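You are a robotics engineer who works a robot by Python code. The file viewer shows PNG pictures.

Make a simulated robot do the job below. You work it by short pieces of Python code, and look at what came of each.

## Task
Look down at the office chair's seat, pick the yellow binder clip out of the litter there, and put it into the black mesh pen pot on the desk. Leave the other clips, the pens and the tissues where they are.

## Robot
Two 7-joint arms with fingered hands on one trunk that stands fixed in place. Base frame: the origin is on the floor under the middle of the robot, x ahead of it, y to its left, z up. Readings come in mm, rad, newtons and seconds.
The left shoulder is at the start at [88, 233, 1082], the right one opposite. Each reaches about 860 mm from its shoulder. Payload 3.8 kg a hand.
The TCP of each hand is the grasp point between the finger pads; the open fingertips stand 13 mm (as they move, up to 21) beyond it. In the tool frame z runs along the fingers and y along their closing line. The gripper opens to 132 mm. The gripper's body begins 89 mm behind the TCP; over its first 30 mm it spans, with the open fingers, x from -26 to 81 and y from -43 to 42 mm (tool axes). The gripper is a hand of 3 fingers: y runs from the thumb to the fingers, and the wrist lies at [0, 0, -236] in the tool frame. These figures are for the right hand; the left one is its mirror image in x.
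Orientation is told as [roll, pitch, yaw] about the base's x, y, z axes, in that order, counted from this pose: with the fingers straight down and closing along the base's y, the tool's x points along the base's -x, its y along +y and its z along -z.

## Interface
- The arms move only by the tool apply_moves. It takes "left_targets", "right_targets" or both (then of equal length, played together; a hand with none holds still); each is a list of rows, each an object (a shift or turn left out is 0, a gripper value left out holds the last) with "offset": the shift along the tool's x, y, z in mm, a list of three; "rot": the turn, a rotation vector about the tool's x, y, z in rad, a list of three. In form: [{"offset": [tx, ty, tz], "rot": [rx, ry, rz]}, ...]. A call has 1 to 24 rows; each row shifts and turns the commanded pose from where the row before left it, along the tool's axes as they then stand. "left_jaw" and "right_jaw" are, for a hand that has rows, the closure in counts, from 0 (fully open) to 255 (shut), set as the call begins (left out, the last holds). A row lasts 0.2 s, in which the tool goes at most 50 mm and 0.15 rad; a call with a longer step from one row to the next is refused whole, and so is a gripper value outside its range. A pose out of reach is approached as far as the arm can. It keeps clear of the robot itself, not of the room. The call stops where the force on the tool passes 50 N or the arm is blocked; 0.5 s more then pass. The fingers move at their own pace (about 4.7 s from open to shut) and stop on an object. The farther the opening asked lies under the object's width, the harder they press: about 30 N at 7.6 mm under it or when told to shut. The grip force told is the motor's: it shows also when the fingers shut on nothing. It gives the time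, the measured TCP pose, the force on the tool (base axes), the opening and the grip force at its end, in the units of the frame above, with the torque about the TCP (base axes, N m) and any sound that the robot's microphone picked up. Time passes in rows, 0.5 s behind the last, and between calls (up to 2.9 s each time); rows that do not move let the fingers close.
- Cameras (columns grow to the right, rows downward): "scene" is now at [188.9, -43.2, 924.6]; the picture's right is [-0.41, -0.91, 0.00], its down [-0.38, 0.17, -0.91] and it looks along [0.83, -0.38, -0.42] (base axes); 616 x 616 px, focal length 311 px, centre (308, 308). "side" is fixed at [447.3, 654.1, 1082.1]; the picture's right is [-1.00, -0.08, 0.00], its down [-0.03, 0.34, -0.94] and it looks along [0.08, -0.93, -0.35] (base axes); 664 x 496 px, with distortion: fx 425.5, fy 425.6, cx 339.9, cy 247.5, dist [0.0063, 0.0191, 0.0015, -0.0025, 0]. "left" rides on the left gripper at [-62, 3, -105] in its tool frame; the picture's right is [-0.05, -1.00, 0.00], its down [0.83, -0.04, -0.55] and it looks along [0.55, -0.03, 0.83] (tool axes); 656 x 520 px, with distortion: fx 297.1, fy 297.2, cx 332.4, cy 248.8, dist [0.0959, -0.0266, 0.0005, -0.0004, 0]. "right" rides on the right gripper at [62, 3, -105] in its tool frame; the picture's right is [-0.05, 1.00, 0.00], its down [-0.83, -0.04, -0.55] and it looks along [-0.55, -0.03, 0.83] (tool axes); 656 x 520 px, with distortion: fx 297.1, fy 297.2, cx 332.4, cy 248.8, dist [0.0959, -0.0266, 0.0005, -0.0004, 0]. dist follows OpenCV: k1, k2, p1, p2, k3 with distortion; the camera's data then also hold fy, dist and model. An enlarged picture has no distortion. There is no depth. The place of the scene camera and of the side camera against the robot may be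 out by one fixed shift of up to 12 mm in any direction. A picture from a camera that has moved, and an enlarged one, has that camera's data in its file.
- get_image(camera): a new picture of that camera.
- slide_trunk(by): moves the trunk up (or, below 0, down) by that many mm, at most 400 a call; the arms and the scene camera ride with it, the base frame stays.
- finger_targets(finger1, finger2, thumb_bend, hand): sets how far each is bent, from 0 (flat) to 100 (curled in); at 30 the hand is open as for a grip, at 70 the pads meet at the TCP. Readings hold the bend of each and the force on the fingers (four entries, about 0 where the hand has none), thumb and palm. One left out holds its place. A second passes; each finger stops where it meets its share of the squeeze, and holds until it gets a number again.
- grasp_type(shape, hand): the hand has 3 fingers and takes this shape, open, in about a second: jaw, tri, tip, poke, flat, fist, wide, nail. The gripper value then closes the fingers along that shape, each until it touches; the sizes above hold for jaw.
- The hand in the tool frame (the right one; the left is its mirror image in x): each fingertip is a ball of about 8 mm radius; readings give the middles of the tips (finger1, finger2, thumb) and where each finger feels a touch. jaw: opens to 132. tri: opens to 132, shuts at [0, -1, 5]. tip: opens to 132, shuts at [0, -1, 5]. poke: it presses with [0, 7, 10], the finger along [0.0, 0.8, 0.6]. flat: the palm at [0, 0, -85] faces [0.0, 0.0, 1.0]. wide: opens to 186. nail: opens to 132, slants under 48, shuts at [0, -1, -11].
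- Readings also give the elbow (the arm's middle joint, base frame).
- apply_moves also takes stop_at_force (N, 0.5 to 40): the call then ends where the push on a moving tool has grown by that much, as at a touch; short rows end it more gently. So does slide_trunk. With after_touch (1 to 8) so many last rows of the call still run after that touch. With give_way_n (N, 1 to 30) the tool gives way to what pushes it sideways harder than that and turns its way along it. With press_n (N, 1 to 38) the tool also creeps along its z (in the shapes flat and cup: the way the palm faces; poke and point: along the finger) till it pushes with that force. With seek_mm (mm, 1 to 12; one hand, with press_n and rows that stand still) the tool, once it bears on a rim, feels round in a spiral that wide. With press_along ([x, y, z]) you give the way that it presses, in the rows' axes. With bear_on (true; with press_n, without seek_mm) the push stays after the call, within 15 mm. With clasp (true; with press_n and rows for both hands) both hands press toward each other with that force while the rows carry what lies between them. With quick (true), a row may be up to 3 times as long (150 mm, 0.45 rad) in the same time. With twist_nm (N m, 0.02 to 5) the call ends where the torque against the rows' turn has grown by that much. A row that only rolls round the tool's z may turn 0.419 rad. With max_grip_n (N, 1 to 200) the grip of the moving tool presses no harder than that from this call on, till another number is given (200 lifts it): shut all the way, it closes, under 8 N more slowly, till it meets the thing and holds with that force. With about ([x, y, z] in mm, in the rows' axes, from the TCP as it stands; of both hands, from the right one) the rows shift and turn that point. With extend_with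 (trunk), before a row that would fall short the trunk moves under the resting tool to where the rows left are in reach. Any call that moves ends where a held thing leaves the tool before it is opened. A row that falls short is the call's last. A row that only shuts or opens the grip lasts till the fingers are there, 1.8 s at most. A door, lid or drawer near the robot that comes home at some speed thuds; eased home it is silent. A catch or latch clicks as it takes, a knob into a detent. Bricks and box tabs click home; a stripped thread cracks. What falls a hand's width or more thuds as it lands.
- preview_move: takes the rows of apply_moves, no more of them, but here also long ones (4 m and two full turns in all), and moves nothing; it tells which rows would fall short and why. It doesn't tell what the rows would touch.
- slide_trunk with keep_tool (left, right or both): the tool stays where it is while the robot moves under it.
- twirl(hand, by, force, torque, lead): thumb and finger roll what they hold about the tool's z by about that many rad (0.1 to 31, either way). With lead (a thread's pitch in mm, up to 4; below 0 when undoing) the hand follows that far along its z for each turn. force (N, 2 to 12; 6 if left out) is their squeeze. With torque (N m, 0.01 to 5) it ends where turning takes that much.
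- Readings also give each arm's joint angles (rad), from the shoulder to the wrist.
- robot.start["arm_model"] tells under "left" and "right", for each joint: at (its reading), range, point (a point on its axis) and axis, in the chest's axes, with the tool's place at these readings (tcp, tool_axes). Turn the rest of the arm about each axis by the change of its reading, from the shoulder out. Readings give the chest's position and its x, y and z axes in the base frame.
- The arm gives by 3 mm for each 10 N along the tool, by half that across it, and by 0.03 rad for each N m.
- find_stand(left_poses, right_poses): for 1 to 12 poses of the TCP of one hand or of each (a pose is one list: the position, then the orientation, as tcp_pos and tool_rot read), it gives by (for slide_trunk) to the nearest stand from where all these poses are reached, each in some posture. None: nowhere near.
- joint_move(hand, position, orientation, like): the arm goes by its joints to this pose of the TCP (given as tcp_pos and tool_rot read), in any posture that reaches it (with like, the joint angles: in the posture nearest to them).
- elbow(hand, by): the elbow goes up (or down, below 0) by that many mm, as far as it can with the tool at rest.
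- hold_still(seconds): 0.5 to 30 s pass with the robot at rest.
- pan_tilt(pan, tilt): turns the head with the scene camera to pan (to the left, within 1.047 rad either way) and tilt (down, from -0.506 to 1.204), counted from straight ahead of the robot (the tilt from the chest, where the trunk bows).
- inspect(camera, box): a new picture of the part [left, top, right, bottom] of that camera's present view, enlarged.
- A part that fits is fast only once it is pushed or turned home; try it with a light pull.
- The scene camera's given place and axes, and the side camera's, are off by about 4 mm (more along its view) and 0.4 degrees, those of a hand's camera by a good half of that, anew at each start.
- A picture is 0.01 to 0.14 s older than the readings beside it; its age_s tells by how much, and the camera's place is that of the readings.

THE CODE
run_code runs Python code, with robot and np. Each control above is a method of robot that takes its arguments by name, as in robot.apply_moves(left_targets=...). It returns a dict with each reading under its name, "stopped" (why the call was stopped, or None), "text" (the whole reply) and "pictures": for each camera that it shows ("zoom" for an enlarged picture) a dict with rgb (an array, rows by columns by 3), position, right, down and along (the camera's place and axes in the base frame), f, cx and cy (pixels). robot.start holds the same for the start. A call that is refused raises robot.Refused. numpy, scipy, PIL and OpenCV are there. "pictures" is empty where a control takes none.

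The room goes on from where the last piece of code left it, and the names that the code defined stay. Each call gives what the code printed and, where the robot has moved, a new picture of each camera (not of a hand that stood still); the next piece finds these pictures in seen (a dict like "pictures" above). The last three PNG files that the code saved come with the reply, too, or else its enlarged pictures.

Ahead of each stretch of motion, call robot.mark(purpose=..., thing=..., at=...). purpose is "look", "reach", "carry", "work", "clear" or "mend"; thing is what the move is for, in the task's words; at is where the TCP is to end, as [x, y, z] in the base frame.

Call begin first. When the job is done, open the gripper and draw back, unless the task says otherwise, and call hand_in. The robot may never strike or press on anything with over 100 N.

Request:
begin()

```text
The code runs in /workdir/runs/start0.
time_s: 0.0
left_tcp_pos: [439.4, 9.8, 1015.2]
left_tool_rot: [0.0, 0.0, 0.002]
left_ft_force: [0.1, -0.3, -0.3]
left_moment: [-0.01, -0.03, 0.01]
left_gripper_width: 132.1
left_grip_force: 0.0
left_shape: jaw
left_bend: [30.0, 30.0, 30.0]
left_finger forces: [0.1, 0.1, 0.0, 0.0, 0.1, 0.0]
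left_fingertips: [[-11.5, 74.2, 5.6], [11.8, 73.6, 4.9], [-0.2, -75.0, 3.9]]
left_joint angles: [2.367, 0.824, -1.3, 1.723, -1.159, 1.677, -0.115]
left_elbow: [378.0, 298.6, 1208.4]
right_tcp_pos: [419.0, -322.4, 1107.9]
right_tool_rot: [0.0, -0.002, -0.002]
right_ft_force: [-0.3, 0.5, 0.2]
right_moment: [0.03, -0.02, 0.03]
right_gripper_width: 132.1
right_grip_force: 0.0
right_shape: jaw
right_bend: [30.0, 30.0, 30.0]
right_finger forces: [0.0, 0.0, 0.0, 0.0, 0.0, 0.0]
right_fingertips: [[12.1, 73.7, 5.3], [-11.5, 73.9, 4.7], [0.6, -75.0, 4.0]]
right_joint angles: [0.307, 2.398, 0.51, 1.663, -0.764, 1.682, 2.091]
right_elbow: [156.3, -449.5, 1289.3]
trunk travel left (down, up): [-369.0, 112.0]
chest position: [42.6, -0.2, 1068.5]
chest axes: [[0.8884, 0.0, -0.4591], [0.0, 1.0, 0.0], [0.4591, 0.0, 0.8884]]
head pan, tilt: [-0.428, 0.429]
at 0 s; pictures: scene, right, left, side
```

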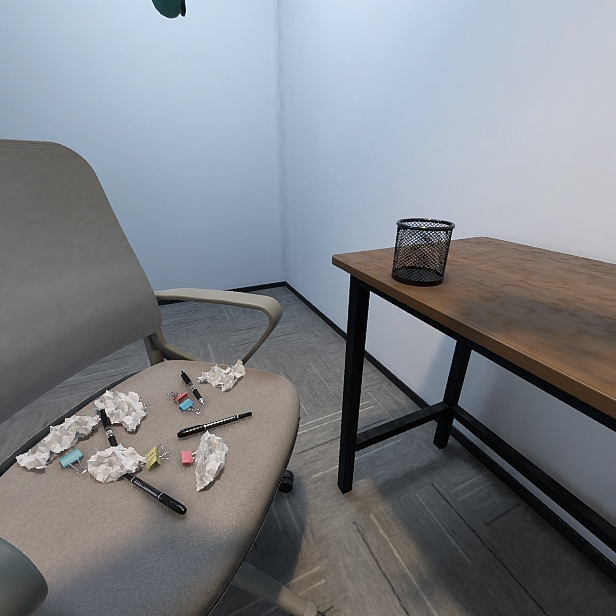

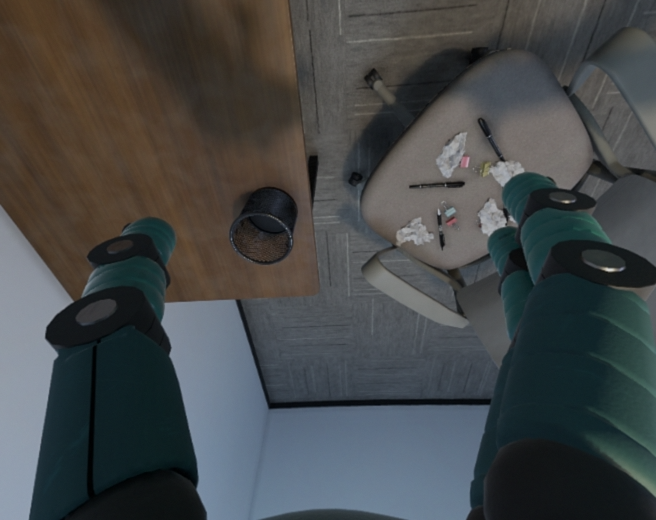

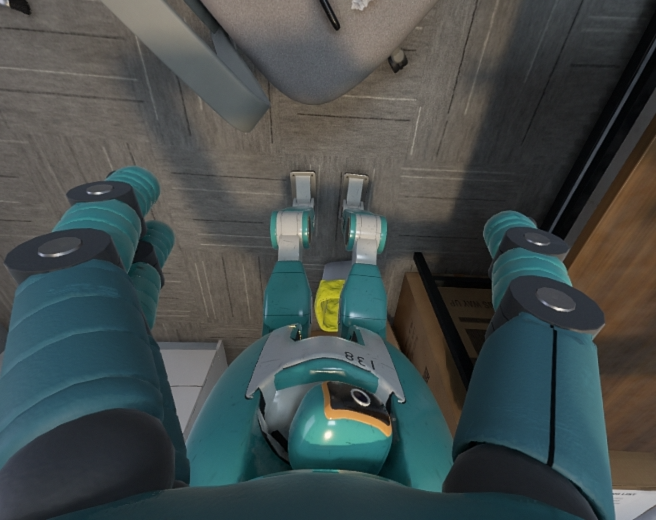

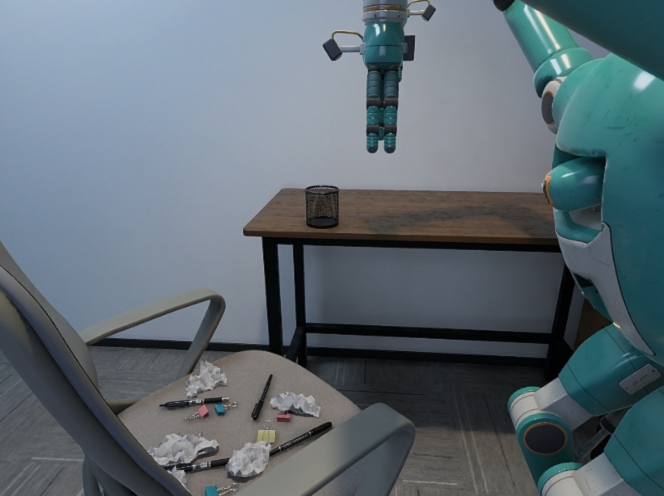

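```python
from PIL import Image
import cv2
print(robot.start.keys())
for k,p in robot.start['pictures'].items():
    print(k,{a:(b if a!='rgb' else b.shape) for a,b in p.items()})
Z={}
def zoom(cam,box,name):
    r=robot.inspect(camera=cam,box=box)
    p=r['pictures']['zoom']; Z[name]=p
    Image.fromarray(p['rgb']).save(name+'.png')
    print(name,{a:(b if a!='rgb' else b.shape) for a,b in p.items()})
    return p
zoom('scene',[105,405,215,515],'sc1')
zoom('side',[220,390,320,480],'sd1')
zoom('right',[435,120,535,210],'r1')
```

```text
dict_keys(['stopped', 'text', 'time_s', 'left_tcp_pos', 'left_tool_rot', 'left_ft_force', 'left_moment', 'left_gripper_width', 'left_grip_force', 'left_shape', 'left_bend', 'left_finger forces', 'left_fingertips', 'left_joint angles', 'left_elbow', 'right_tcp_pos', 'right_tool_rot', 'right_ft_force', 'right_moment', 'right_gripper_width', 'right_grip_force', 'right_shape', 'right_bend', 'right_finger forces', 'right_fingertips', 'right_joint angles', 'right_elbow', 'trunk travel left (down, up)', 'chest position', 'chest axes', 'head pan, tilt', 'pictures', 'arm_model'])
scene {'position': array([188.9, -43.2, 924.6]), 'right': array([-0.4143, -0.9102,  0.    ]), 'down': array([-0.3791,  0.1725, -0.9091]), 'along': array([ 0.8275, -0.3766, -0.4165]), 'f': 310.8, 'cx': 308.0, 'cy': 308.0, 'age_s': 0.104, 'rgb': (616, 616, 3)}
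right {'position': array([ 357.5, -320.1, 1211.2]), 'right': array([5.470e-02, 9.985e-01, 8.000e-04]), 'down': array([ 0.8306, -0.0459,  0.5549]), 'along': array([ 0.5542, -0.0296, -0.8319]), 'f': 297.1, 'cx': 332.4, 'cy': 248.8, 'fy': 297.2, 'dist': array([ 0.0959, -0.0266,  0.0005, -0.0004,  0.    ]), 'model': 'radial', 'age_s': 0.094, 'rgb': (520, 656, 3)}
left {'position': array([ 501.4,   13.8, 1120.9]), 'right': array([ 5.290e-02, -9.986e-01, -5.000e-04]), 'down': array([-0.8308, -0.0444,  0.5547]), 'along': array([-0.554 , -0.0289, -0.8321]), 'f': 297.1, 'cx': 332.4, 'cy': 248.8, 'fy': 297.2, 'dist': array([ 0.0959, -0.0266,  0.0005, -0.0004,  0.    ]), 'model': 'radial', 'age_s': 0.107, 'rgb': (520, 656, 3)}
side {'position': array([ 447.3,  654.1, 1082.1]), 'right': array([-0.9965, -0.084 ,  0.    ]), 'down': array([-0.0291,  0.3449, -0.9382]), 'along': array([ 0.0788, -0.9349, -0.3462]), 'f': 425.5, 'cx': 339.9, 'cy': 247.5, 'fy': 425.6, 'dist': array([ 0.0063,  0.0191,  0.0015, -0.0025,  0.    ]), 'model': 'radial', 'age_s': 0.091, 'rgb': (496, 664, 3)}
sc1 {'position': array([188.9, -43.2, 924.6]), 'right': array([-0.4143, -0.9102,  0.    ]), 'down': array([-0.3791,  0.1725, -0.9091]), 'along': array([ 0.8275, -0.3766, -0.4165]), 'f': 1740.2, 'cx': 1136.8, 'cy': -543.2, 'age_s': 0.104, 'rgb': (616, 616, 3)}
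sd1 {'position': array([ 447.3,  654.1, 1082.1]), 'right': array([-0.9965, -0.084 ,  0.    ]), 'down': array([-0.0291,  0.3449, -0.9382]), 'along': array([ 0.0788, -0.9349, -0.3462]), 'f': 2373.2, 'cx': 718.5, 'cy': -790.8, 'age_s': 0.091, 'rgb': (498, 664, 3)}
r1 {'position': array([ 357.5, -320.1, 1211.2]), 'right': array([5.470e-02, 9.985e-01, 8.000e-04]), 'down': array([ 0.8306, -0.0459,  0.5549]), 'along': array([ 0.5542, -0.0296, -0.8319]), 'f': 1755.4, 'cx': -545.2, 'cy': 742.2, 'age_s': 0.094, 'rgb': (521, 656, 3)}
at 0 s; pictures: sc1.png, sd1.png, r1.png
```

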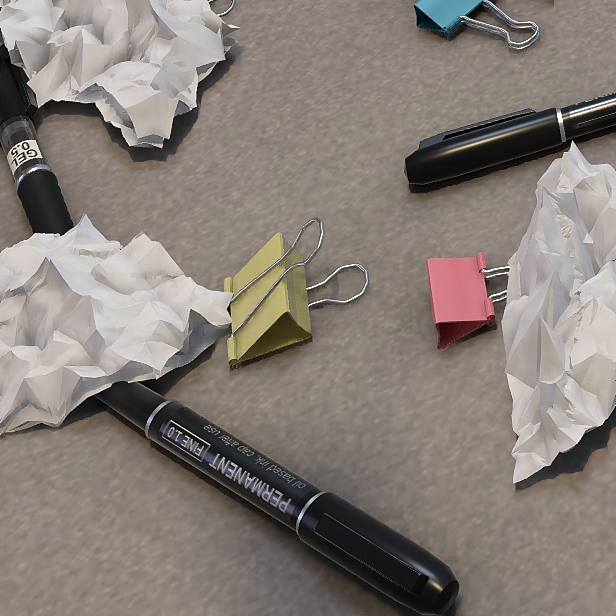

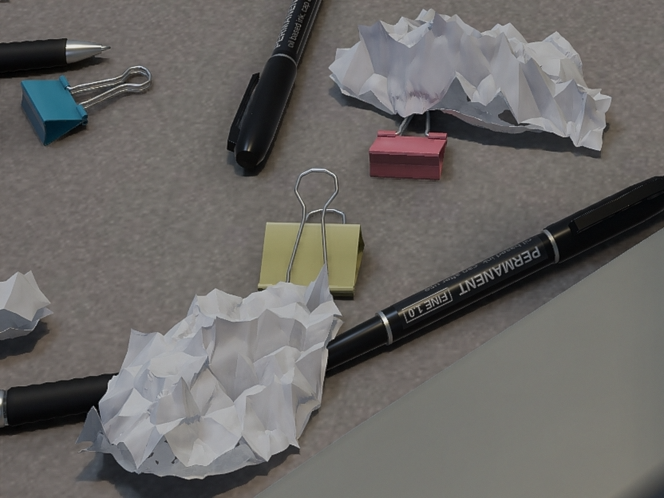

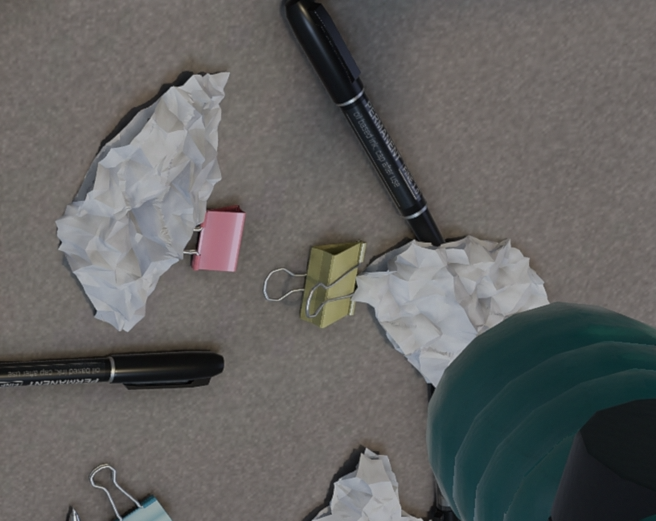

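```python
def crop(name,box,s,out):
    im=Image.fromarray(Z[name]['rgb']).crop(box)
    im=im.resize((im.width*s,im.height*s),Image.BICUBIC); im.save(out)
crop('sc1',(200,200,390,390),5,'a.png')
crop('sd1',(230,150,400,320),5,'b.png')
crop('r1',(250,215,390,345),7,'c.png')
```

```text
at 0 s; pictures: a.png, b.png, c.png
```

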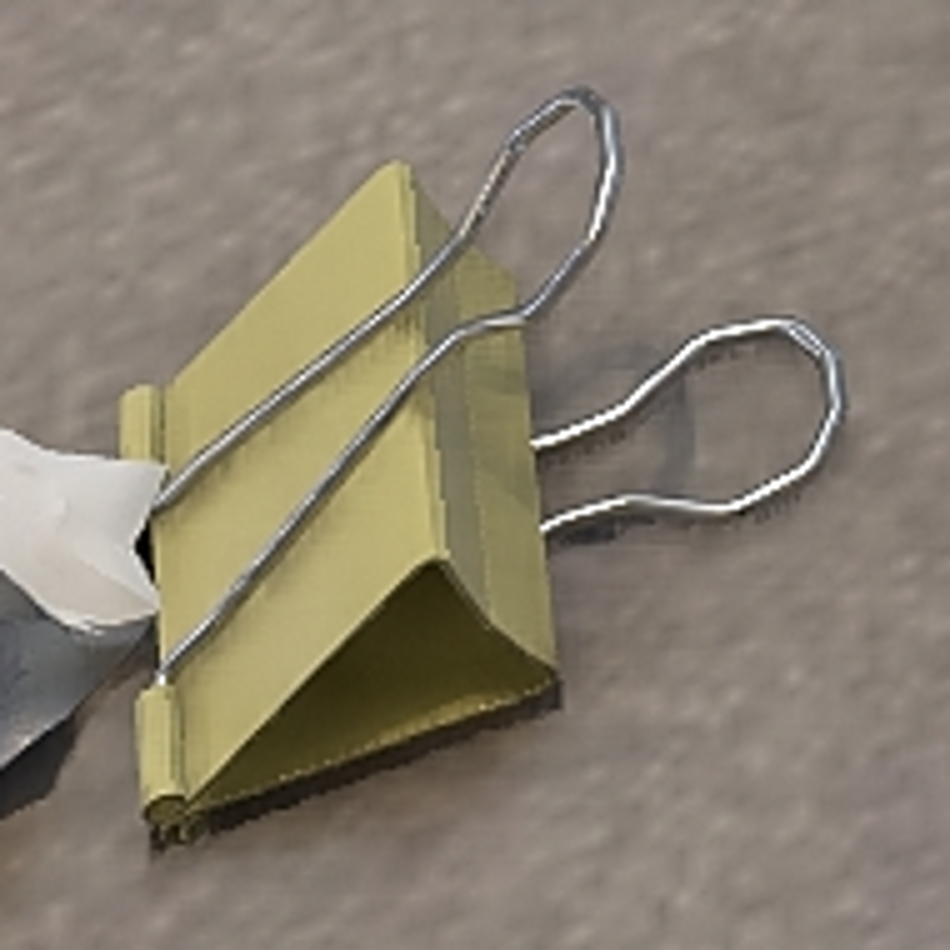

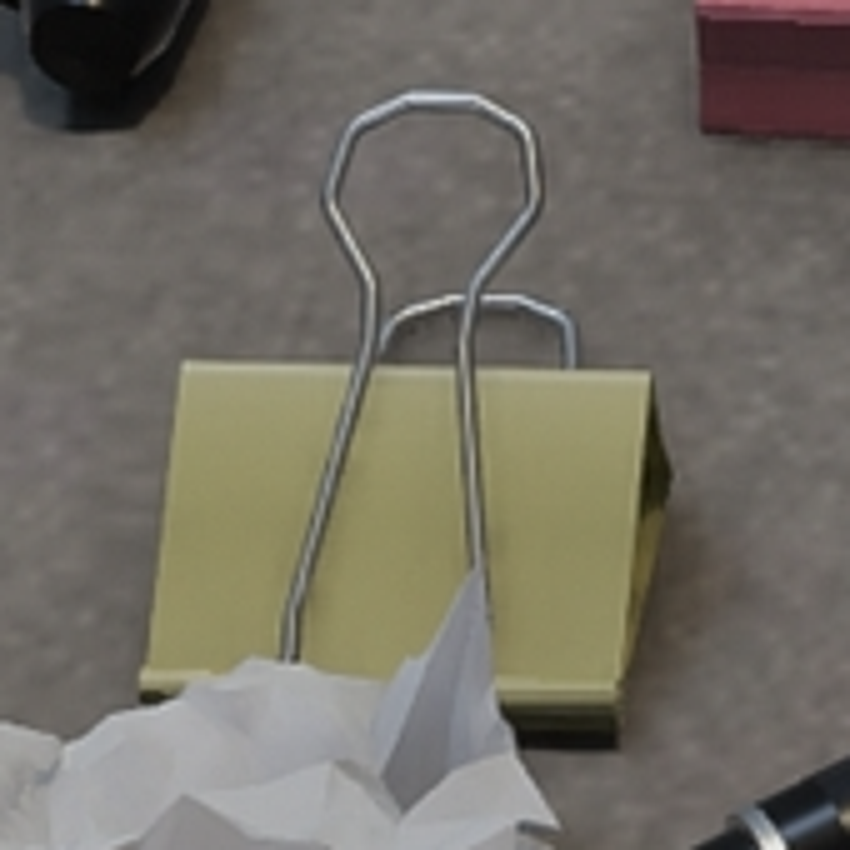

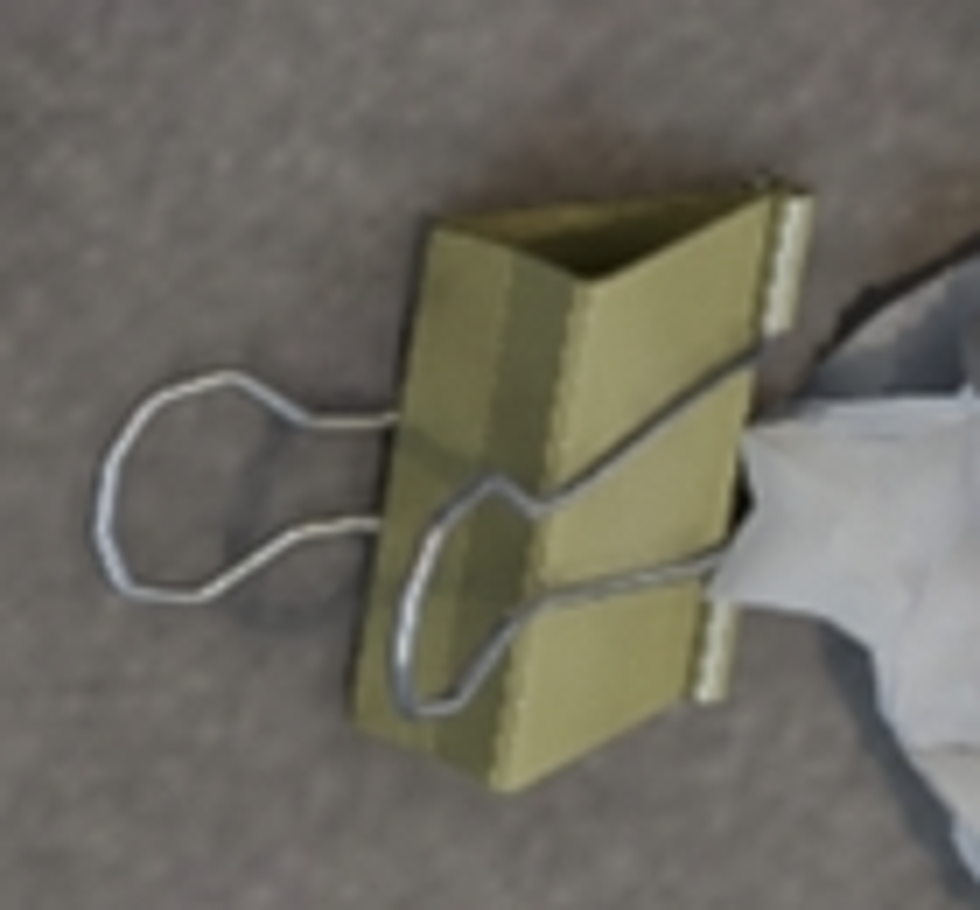

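```python
np.set_printoptions(precision=1,suppress=True)
def ray(p,u,v):
    fy=p.get('fy',p['f'])
    if 'dist' in p:
        K=np.array([[p['f'],0,p['cx']],[0,fy,p['cy']],[0,0,1]])
        x,y=cv2.undistortPoints(np.array([[[u,v]]],float),K,np.array(p['dist']))[0,0]
    else: x,y=(u-p['cx'])/p['f'],(v-p['cy'])/fy
    d=np.array(p['along'])+x*np.array(p['right'])+y*np.array(p['down'])
    return np.array(p['position'],float),d/np.linalg.norm(d)
def tri(rs):
    A=np.zeros((3,3));b=np.zeros(3)
    for o,d in rs:
        M=np.eye(3)-np.outer(d,d);A+=M;b+=M@o
    X=np.linalg.solve(A,b)
    return X,[ (np.eye(3)-np.outer(d,d))@(o-X) for o,d in rs]
def proj(p,X):
    X=np.array(X,float)-p['position']
    z=X@p['along'];x=X@p['right']/z;y=X@p['down']/z
    if 'dist' in p:
        k1,k2,p1,p2,k3=p['dist'];r2=x*x+y*y;c=1+k1*r2+k2*r2*r2
        x,y=x*c+2*p1*x*y+p2*(r2+2*x*x),y*c+p1*(r2+2*y*y)+2*p2*x*y
    return np.array([p['cx']+p['f']*x,p['cy']+p.get('fy',p['f'])*y])
def onz(p,u,v,z):
    o,d=ray(p,u,v);return o+d*(z-o[2])/d[2]
A=lambda u,v:ray(Z['sc1'],200+u/5,200+v/5)
B=lambda u,v:ray(Z['sd1'],230+u/5,150+v/5)
C=lambda u,v:ray(Z['r1'],250+u/7,215+v/7)
pts={'topnear':[A(438,555),B(650,373),C(588,283)],
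'topfar':[A(398,162),B(183,364),C(505,792)],
'lipnear':[A(163,805),B(620,692),C(797,197)],
'lipfar':[A(138,392),B(142,680),C(708,700)],
'botnear':[A(557,672),B(672,478),C(436,226)],
'botfar':[A(515,278),C(355,722)],
'uptip':[A(605,112),B(443,99),C(412,600)],
'lowtip':[A(835,385),B(490,300),C(106,510)]}
P={}
for k,v in pts.items():
    X,e=tri(v);P[k]=X;print(k,X,e)
zoom('scene',[375,200,475,300],'sc2')
zoom('side',[280,170,370,240],'sd2')
zoom('right',[215,175,315,275],'r2')
```

```text
topnear [618.6  35.4 484.9] [array([ 0.2, -1. ,  0. ]), array([1.9, 0.2, 0.3]), array([-2.1,  0.8, -0.3])]
topfar [650.3  37.4 485. ] [array([ 0.2, -1. , -0. ]), array([1.7, 0.2, 0.3]), array([-1.9,  0.8, -0.3])]
lipnear [617.5  52.1 474. ] [array([ 0.2, -1.1, -0.1]), array([1.7, 0.2, 0.3]), array([-1.8,  0.9, -0.2])]
lipfar [649.3  54.  474.2] [array([ 0.2, -1.1,  0. ]), array([1.7, 0.2, 0.3]), array([-1.9,  0.8, -0.3])]
botnear [618.9  31.4 472.4] [array([ 0.3, -1.2,  0.1]), array([1.6, 0.3, 0.1]), array([-2. ,  0.9, -0.3])]
botfar [646.2  31.4 477.3] [array([-0.1, -0.1, -0.1]), array([0.1, 0.1, 0.1])]
uptip [634.6  23.8 497. ] [array([ 1.1, -1.2,  1. ]), array([ 2.1,  0.6, -0. ]), array([-3.2,  0.6, -0.9])]
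lowtip [635.6  15.5 471.1] [array([-0. , -1. , -0.1]), array([1.4, 0.2, 0.3]), array([-1.4,  0.9, -0.1])]
sc2 {'position': array([188.9, -43.2, 924.6]), 'right': array([-0.4, -0.9,  0. ]), 'down': array([-0.4,  0.2, -0.9]), 'along': array([ 0.8, -0.4, -0.4]), 'f': 1914.3, 'cx': -412.7, 'cy': 665.3, 'age_s': 0.104, 'rgb': (616, 616, 3)}
sd2 {'position': array([ 447.3,  654.1, 1082.1]), 'right': array([-1. , -0.1,  0. ]), 'down': array([-0. ,  0.3, -0.9]), 'along': array([ 0.1, -0.9, -0.3]), 'f': 3023.9, 'cx': 437.2, 'cy': 551.3, 'age_s': 0.091, 'rgb': (498, 664, 3)}
r2 {'position': array([ 357.5, -320.1, 1211.2]), 'right': array([0.1, 1. , 0. ]), 'down': array([ 0.8, -0. ,  0.6]), 'along': array([ 0.6, -0. , -0.8]), 'f': 1555.7, 'cx': 676.0, 'cy': 383.9, 'age_s': 0.094, 'rgb': (521, 656, 3)}
at 0 s; pictures: sc2.png, sd2.png, r2.png
```

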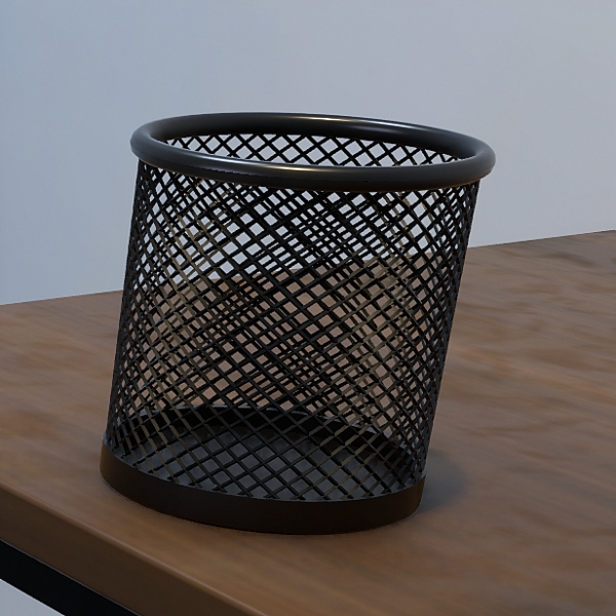

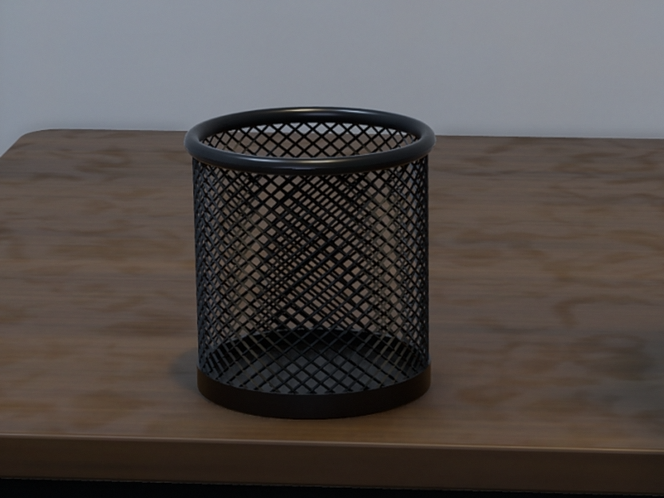

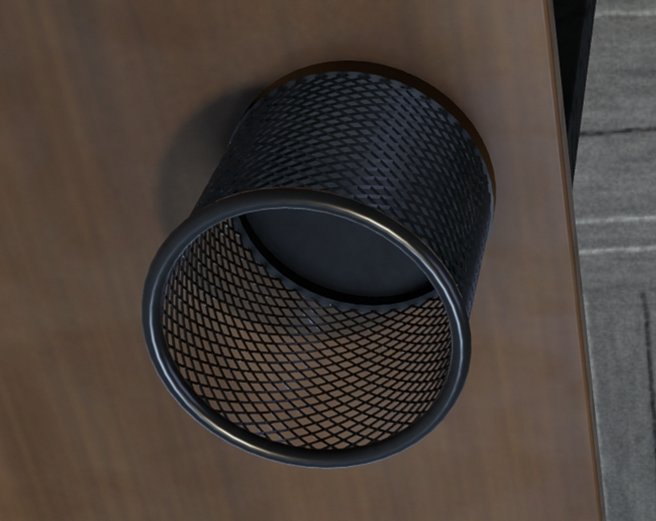

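```python
from scipy.optimize import least_squares
np.set_printoptions(precision=3,suppress=True)
rim={'sc2':[(142,143),(485,160),(310,122),(330,179),(200,163),(430,176)],
'sd2':[(192,143),(428,140),(310,114),(310,166)],
'r2':[(153,310),(460,345),(290,198),(325,457),(200,413),(420,252)]}
def res(x):
    r=[]
    for k,l in rim.items():
        th=np.linspace(0,2*np.pi,1500)
        pp=np.array([proj(Z[k],[x[0]+x[3]*np.cos(t),x[1]+x[3]*np.sin(t),x[2]]) for t in th])
        for q in l: r.append(np.min(np.linalg.norm(pp-q,axis=1)))
    return r
X,e=tri([ray(Z['sc2'],313,150),ray(Z['sd2'],310,140),ray(Z['r2'],307,328)]);print(X,e)
s=least_squares(res,[*X,42],diff_step=1e-3);print(s.x,s.fun)
print('bottom',tri([ray(Z['sc2'],262,483),ray(Z['sd2'],314,385)]))
S=robot.start['pictures']
# ortho map of the seat
def ortho(p,z,x0,x1,y0,y1,s):
    xs=np.arange(x1,x0,-1/s);ys=np.arange(y1,y0,-1/s)
    XX,YY=np.meshgrid(xs,ys,indexing='ij')
    Q=np.stack([XX,YY,np.full_like(XX,z)],-1)
    uv=proj(p,Q.reshape(-1,3))
    return cv2.remap(p['rgb'],uv[0].reshape(XX.shape).astype(np.float32),uv[1].reshape(XX.shape).astype(np.float32),cv2.INTER_CUBIC)
def grid(im,x0,x1,y0,y1,s,st=20):
    im=im.copy()
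    for x in range(int(np.ceil(x0/st))*st,int(x1),st):
        r=int((x1-x)*s);cv2.line(im,(0,r),(im.shape[1],r),(0,255,0),1);cv2.putText(im,str(x),(2,r-2),0,0.4,(255,255,0),1)
    for y in range(int(np.ceil(y0/st))*st,int(y1),st):
        c=int((y1-y)*s);cv2.line(im,(c,0),(c,im.shape[0]),(0,255,0),1);cv2.putText(im,str(y),(c+2,12),0,0.4,(255,255,0),1)
    return im
for n,k in zip('abc',['sc1','sd1','r1']):
    Image.fromarray(grid(ortho(Z[k],474,540,740,-60,140,4),540,740,-60,140,4)).save(n+'.png')
```

```text
[ 584.564 -436.733  836.938] [array([ 0.025,  0.099, -0.331]), array([ 1.767, -0.088,  1.403]), array([-1.792, -0.011, -1.072])]
[ 585.202 -436.444  837.157   43.432] [1.684 2.157 1.194 2.214 0.237 0.56  3.258 1.287 4.763 4.512 0.25  2.629
 2.167 3.983 0.996 1.215]
bottom (array([ 586.317, -438.62 ,  742.634]), [array([-0.121,  0.202, -0.7  ]), array([ 0.121, -0.202,  0.7  ])])
at 0 s; pictures: a.png, b.png, c.png
```

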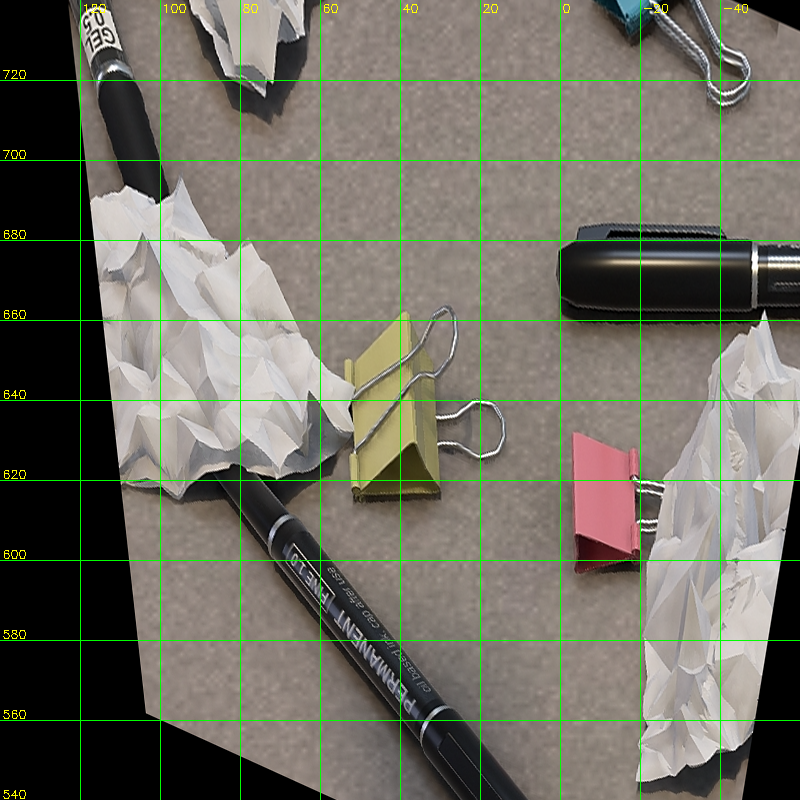

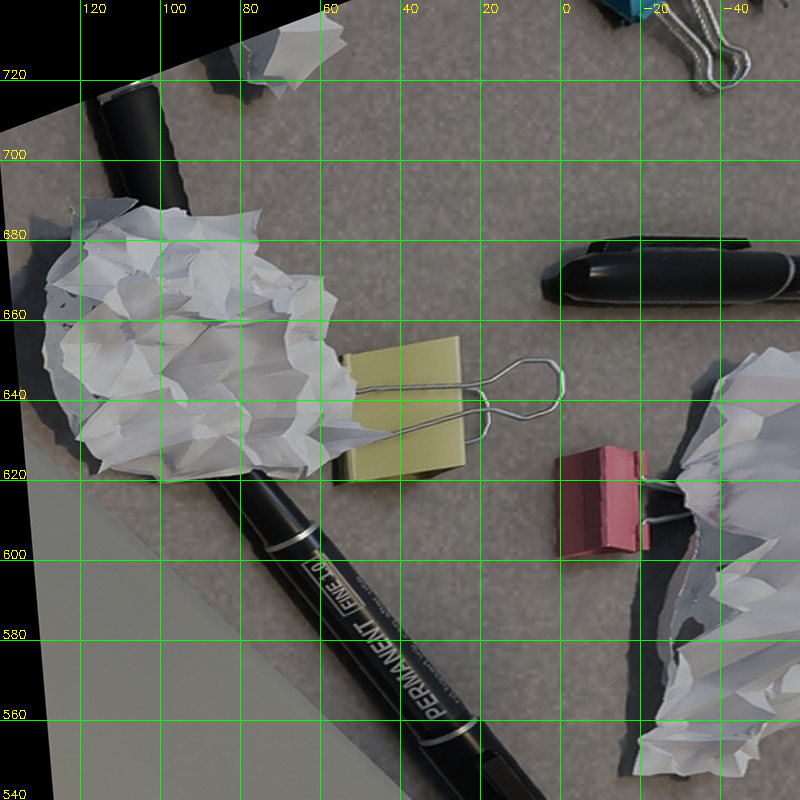

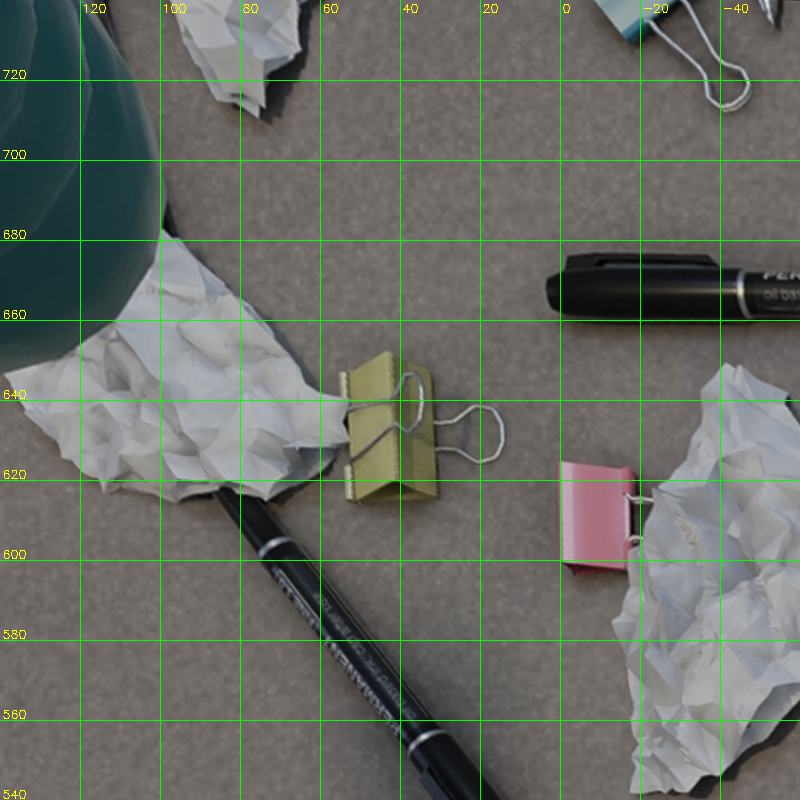

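```python
print(robot.start['arm_model'])
g=[633,42,483,0,0,-1.51]
for kw in [dict(right_poses=[g]),dict(right_poses=[g,[585,-436,860,0,0,-1.51]]),dict(right_poses=[g,[633,42,600,0,0,-1.51],[585,-436,900,0,0,-1.51]]),dict(left_poses=[g]),dict(left_poses=[g,[585,-436,860,0,0,-1.51]])]:
    try: print(kw,robot.find_stand(**kw)['text'])
    except Exception as e: print(kw,e)
zoom('side',[0,230,440,496],'sd3')
zoom('scene',[0,260,356,616],'sc3')
zoom('right',[340,10,656,340],'r3')
```

```text
{'left': {'at': [2.36649, 0.82467, -1.29992, 1.72264, -1.15838, 1.67691, -0.11484], 'range': [[-1.15192, 2.96706], [-0.40143, 2.56563], [-2.56563, 2.56563], [0.03491, 2.51327], [-2.86234, 2.86234], [-2.00713, 2.00713], [-3.00197, 3.00197]], 'point': [[20.0, 173.9, 0.0], [34.3, 232.6, 33.4], [92.9, 261.2, 104.9], [233.9, 299.7, 279.3], [257.3, 210.0, 316.1], [268.1, 10.2, 345.8], [293.4, 10.1, 297.0]], 'axis': [[0.0, -0.9553, -0.2955], [-0.7144, -0.2068, 0.6685], [-0.6057, -0.2958, -0.7387], [0.7821, -0.0503, -0.6211], [-0.0532, 0.9877, -0.147], [0.8823, 0.1155, 0.4563], [-0.4594, 0.0003, 0.8883]], 'slides': [False, False, False, False, False, False, False], 'tcp': [376.7, 10.1, 135.9], 'tool_axes': [[-0.8882, -0.0009, -0.4594], [-0.0007, 1.0, -0.0007], [0.4594, -0.0003, -0.8883]]}, 'right': {'at': [0.3077, 2.39843, 0.50999, 1.66243, -0.76428, 1.68267, 2.09056], 'range': [[-1.15192, 2.96706], [-0.40143, 2.56563], [-2.56563, 2.56563], [0.03491, 2.51327], [-2.86234, 2.86234], [-2.00713, 2.00713], [-3.00197, 3.00197]], 'point': [[20.0, -173.9, 0.0], [26.2, -242.6, 0.9], [11.4, -308.8, 69.9], [-2.2, -450.3, 247.7], [63.4, -422.3, 317.5], [208.1, -322.7, 417.9], [233.4, -322.7, 369.1]], 'axis': [[0.0, -0.9553, 0.2955], [-0.953, -0.0895, -0.2894], [-0.1525, -0.6836, 0.7137], [-0.6936, 0.5885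, 0.4155], [0.7151, 0.4924, 0.4962], [-0.4402, 0.8686, -0.2276], [0.4599, 0.0004, -0.888]], 'slides': [False, False, False, False, False, False, False], 'tcp': [316.8, -322.6, 208.1], 'tool_axes': [[-0.888, 0.0012, -0.4599], [0.0009, 1.0, 0.0009], [0.4599, 0.0004, -0.888]]}}
{'right_poses': [[633, 42, 483, 0, 0, -1.51]]} by: -300.0
{'right_poses': [[633, 42, 483, 0, 0, -1.51], [585, -436, 860, 0, 0, -1.51]]} by: None
{'right_poses': [[633, 42, 483, 0, 0, -1.51], [633, 42, 600, 0, 0, -1.51], [585, -436, 900, 0, 0, -1.51]]} by: None
{'left_poses': [[633, 42, 483, 0, 0, -1.51]]} by: -300.0
{'left_poses': [[633, 42, 483, 0, 0, -1.51], [585, -436, 860, 0, 0, -1.51]]} by: None
sd3 {'position': array([ 447.3,  654.1, 1082.1]), 'right': array([-0.997, -0.084,  0.   ]), 'down': array([-0.029,  0.345, -0.938]), 'along': array([ 0.079, -0.935, -0.346]), 'f': 650.3, 'cx': 510.7, 'cy': 113.0, 'age_s': 0.091, 'rgb': (498, 664, 3)}
sc3 {'position': array([188.9, -43.2, 924.6]), 'right': array([-0.414, -0.91 ,  0.   ]), 'down': array([-0.379,  0.172, -0.909]), 'along': array([ 0.828, -0.377, -0.416]), 'f': 537.7, 'cx': 532.9, 'cy': 83.1, 'age_s': 0.104, 'rgb': (616, 616, 3)}
r3 {'position': array([ 357.5, -320.1, 1211.2]), 'right': array([0.055, 0.999, 0.001]), 'down': array([ 0.831, -0.046,  0.555]), 'along': array([ 0.554, -0.03 , -0.832]), 'f': 486.0, 'cx': 123.9, 'cy': 373.1, 'age_s': 0.094, 'rgb': (521, 656, 3)}
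at 0 s; pictures: scene, side, sd3.png, sc3.png, r3.png
```

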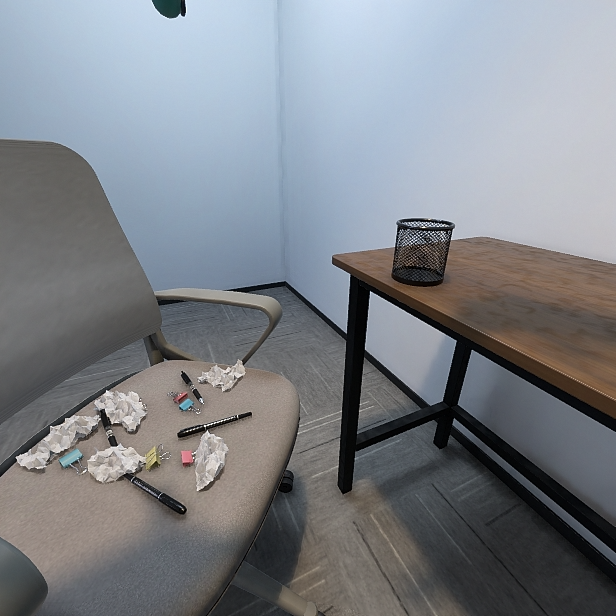

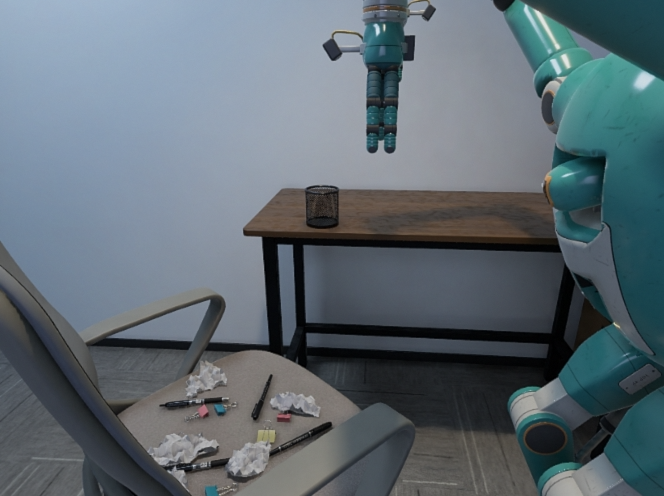

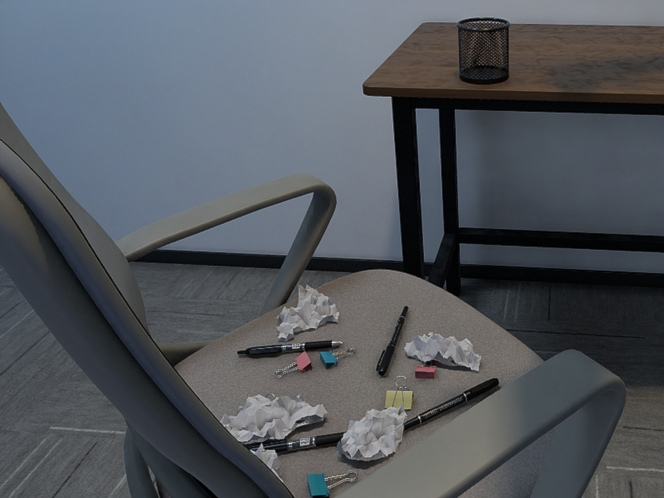

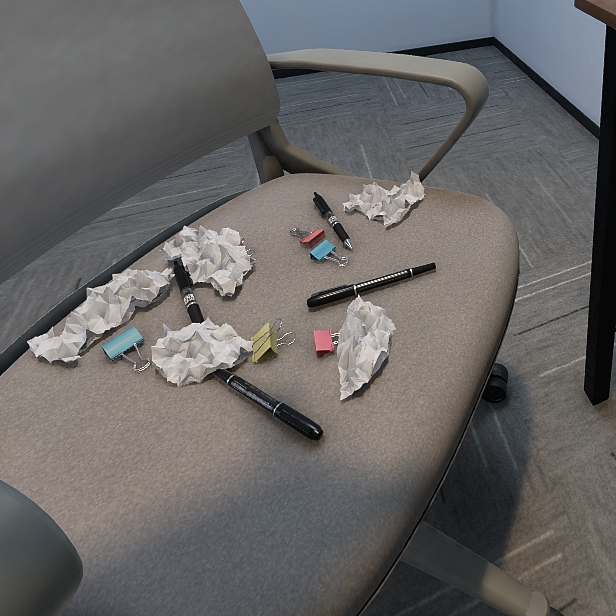

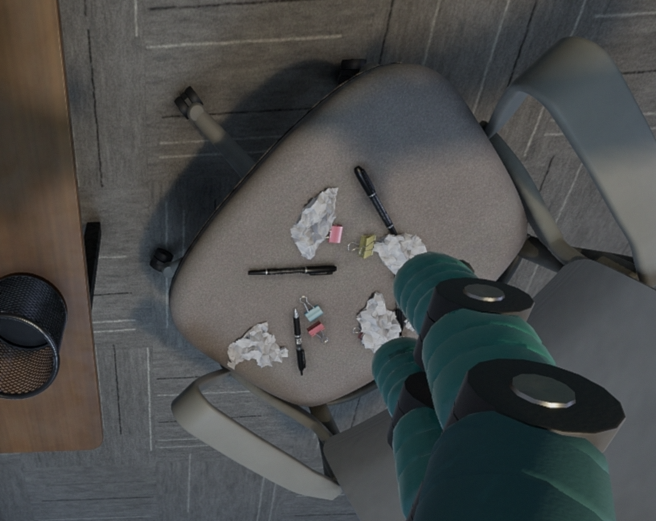

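```python
robot.mark(purpose='look',thing="office chair's seat",at=[419,-322,1108])
r=robot.pan_tilt(pan=0.10,tilt=0.62)
print(r['text'])
p=r['pictures']['scene']; print({a:b for a,b in p.items() if a!='rgb'})
u,v=proj(p,[634,42,478]);print(u,v)
zoom('scene',[int(u-52),int(v-52),int(u+52),int(v+52)],'sc4')
zoom('scene',[int(u-140),int(v-140),int(u+140),int(v+140)],'sc5')
```

```text
time_s: 1.4
left_tcp_pos: [439.4, 9.8, 1015.2]
left_tool_rot: [0.0, 0.0, 0.002]
left_ft_force: [1.1, 0.0, -0.7]
left_moment: [-0.03, -0.03, 0.0]
left_gripper_width: 132.1
left_grip_force: 0.1
left_shape: jaw
left_bend: [30.0, 30.0, 30.0]
left_finger forces: [0.0, 0.1, 0.0, 0.0, 0.0, 0.1]
left_fingertips: [[-11.5, 74.2, 5.6], [11.8, 73.6, 4.9], [-0.2, -75.0, 3.9]]
left_joint angles: [2.367, 0.824, -1.3, 1.723, -1.159, 1.677, -0.115]
left_elbow: [378.0, 298.6, 1208.4]
right_tcp_pos: [419.0, -322.4, 1107.9]
right_tool_rot: [0.0, -0.002, -0.002]
right_ft_force: [-0.2, 0.2, -0.3]
right_moment: [-0.01, 0.01, -0.02]
right_gripper_width: 132.1
right_grip_force: 0.0
right_shape: jaw
right_bend: [30.0, 30.0, 30.0]
right_finger forces: [0.0, 0.0, 0.0, 0.0, 0.0, 0.0]
right_fingertips: [[12.1, 73.7, 5.3], [-11.5, 73.9, 4.7], [0.6, -75.0, 4.0]]
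right_joint angles: [0.307, 2.398, 0.51, 1.662, -0.764, 1.682, 2.091]
right_elbow: [156.3, -449.5, 1289.3]
trunk travel left (down, up): [-369.0, 112.0]
chest position: [42.6, -0.2, 1068.5]
chest axes: [[0.8884, 0.0, -0.4591], [0.0, 1.0, 0.0], [0.4591, 0.0, 0.8884]]
head pan, tilt: [0.099, 0.618]
Traceback (most recent call last):
  File "code6", line 5, in <module>
    p=r['pictures']['scene']; print({a:b for a,b in p.items() if a!='rgb'})
      ~~~~~~~~~~~~~^^^^^^^^^
KeyError: 'scene'
at 1 s; pictures: scene, side
```

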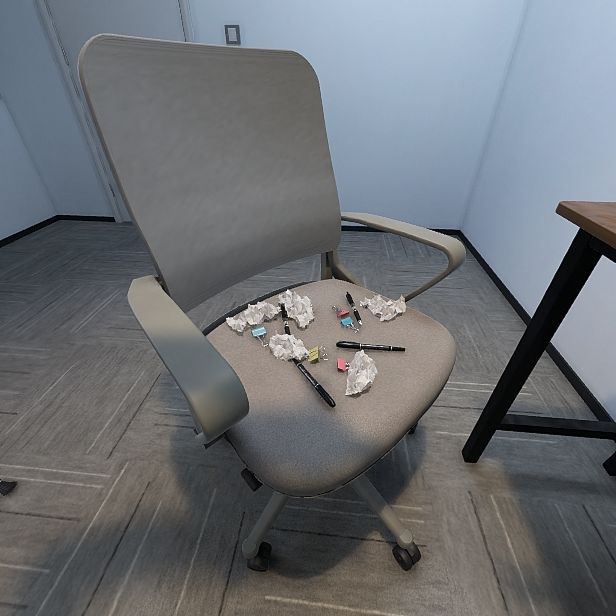

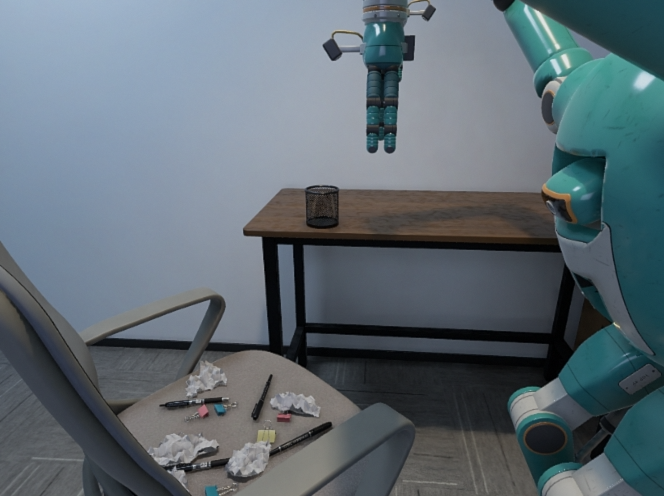

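```python
p=seen['scene'];SC2=p; print({a:b for a,b in p.items() if a!='rgb'})
u,v=proj(p,[634,42,478]);print(u,v)
zoom('scene',[int(u-52),int(v-52),int(u+52),int(v+52)],'sc4')
zoom('scene',[215,240,415,440],'sc5')
print('armrest front',tri([ray(p,222,395),ray(S['side'],395,415)]))
print('armrest front2',tri([ray(p,228,420),ray(S['left'],255,118)]))
print('armrest back',onz(p,143,285,680))
print('far armrest front',tri([ray(p,458,245),ray(S['side'],212,294)]))
print('far armrest/back',tri([ray(p,341,215),ray(S['side'],82,338)]))
print('desk corner',tri([ray(p,559,203),ray(S['side'],244,229)]), onz(S['side'],540,237,738))
from scipy.spatial.transform import Rotation as Rot, Slerp
R0=np.diag([-1.,1,-1])
def Rof(rpy): return Rot.from_euler('xyz',rpy).as_matrix()@R0
def rows_from(p0,Ra,poses):
    rows=[];p=np.array(p0,float);R=Ra
    for q,Rq in poses:
        rows.append({'offset':(R.T@(np.array(q)-p)).tolist(),'rot':Rot.from_matrix(R.T@Rq).as_rotvec().tolist()})
        p=np.array(q,float);R=Rq
    return rows
def ease(n):
    w=np.ones(n)
    if n>=6: w[0]=w[-1]=0.35;w[1]=w[-2]=0.75
    return np.cumsum(w)/w.sum()
def bez(ctrl,Ra,Rb,n):
    from math import comb
    ctrl=np.array(ctrl,float);m=len(ctrl)-1
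    t=np.linspace(0,1,400)
    c=sum(comb(m,i)*((1-t)**(m-i)*t**i)[:,None]*ctrl[i] for i in range(m+1))
    L=np.r_[0,np.cumsum(np.linalg.norm(np.diff(c,axis=0),axis=1))];L=L/max(L[-1],1e-9)
    sl=Slerp([0,1],Rot.from_matrix([Ra,Rb]))
    return [(np.array([np.interp(s,L,c[:,k]) for k in range(3)]),sl(min(s,1)).as_matrix()) for s in ease(n)]
def plan(r,hand,via,rpy,n):
    p0=np.array(r[hand+'_tcp_pos'],float);Ra=Rof(r[hand+'_tool_rot'])
    return rows_from(p0,Ra,bez([p0]+via,Ra,Rof(rpy),n))
RR=plan(r,'right',[[590,-250,1060],[633,42,880]],[0,0,-1.51],16)
LL=plan(r,'left',[[400,260,1080],[330,330,1120]],[0,0,0.4],16)
print(robot.preview_move(right_targets=RR,left_targets=LL)['text'])
```

```text
{'position': array([192.2,   9.8, 905.4]), 'right': array([ 0.1  , -0.995,  0.   ]), 'down': array([-0.577, -0.058, -0.815]), 'along': array([ 0.811,  0.081, -0.58 ]), 'f': 310.8, 'cx': 308.0, 'cy': 308.0, 'age_s': 0.092}
314.08708019549675 354.6874317206009
sc4 {'position': array([192.2,   9.8, 905.4]), 'right': array([ 0.1  , -0.995,  0.   ]), 'down': array([-0.577, -0.058, -0.815]), 'along': array([ 0.811,  0.081, -0.58 ]), 'f': 1840.6, 'cx': 272.5, 'cy': 35.5, 'age_s': 0.092, 'rgb': (616, 616, 3)}
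sc5 {'position': array([192.2,   9.8, 905.4]), 'right': array([ 0.1  , -0.995,  0.   ]), 'down': array([-0.577, -0.058, -0.815]), 'along': array([ 0.811,  0.081, -0.58 ]), 'f': 957.1, 'cx': 286.4, 'cy': 209.4, 'age_s': 0.092, 'rgb': (616, 616, 3)}
armrest front (array([408.762, 129.858, 621.393]), [array([ 1.385, -0.762,  0.745]), array([-1.385,  0.762, -0.745])])
armrest front2 (array([399.043, 128.929, 592.479]), [array([ 0.825, -5.279, -1.367]), array([-0.825,  5.279,  1.367])])
armrest back [539.479 275.973 680.   ]
far armrest front (array([ 832.567, -242.934,  627.357]), [array([ 1.394, -2.092,  5.233]), array([-1.394,  2.092, -5.233])])
far armrest/back (array([984.923,   2.537, 641.476]), [array([-1.251,  1.464, -3.732]), array([ 1.251, -1.464,  3.732])])
desk corner (array([ 783.04 , -373.276,  742.271]), [array([-0.222,  0.768, -2.563]), array([ 0.222, -0.768,  2.563])]) [  31.817 -394.045  738.   ]
left hand would fall short: row 16 (row 16: joint 1, 6 at its end (1 is at the shoulder); short by 6.0 mm and 0.0 rad; another posture of the arm reaches the last pose; with extend_with the robot looks for a place from which the rows are in reach)
right hand would fall short: row 6, 7, 8, 9, 10, 11, 12, 13, 14, 15, 16 (row 6: joint 2 at its end (1 is at the shoulder); short by 36.0 mm and 0.105 rad; another posture of the arm reaches the last pose; with extend_with the robot looks for a place from which the rows are in reach)
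left fingertips at the last pose, as now bent (base frame): [[312.0, 403.0, 1116.0], [290.0, 394.0, 1116.0], [359.0, 261.0, 1117.0]]
right fingertips at the last pose, as now bent (base frame): [[705.0, 59.0, 875.0], [707.0, 35.0, 875.0], [557.0, 37.0, 876.0]]
at 1 s; pictures: scene, side, sc4.png, sc5.png
```

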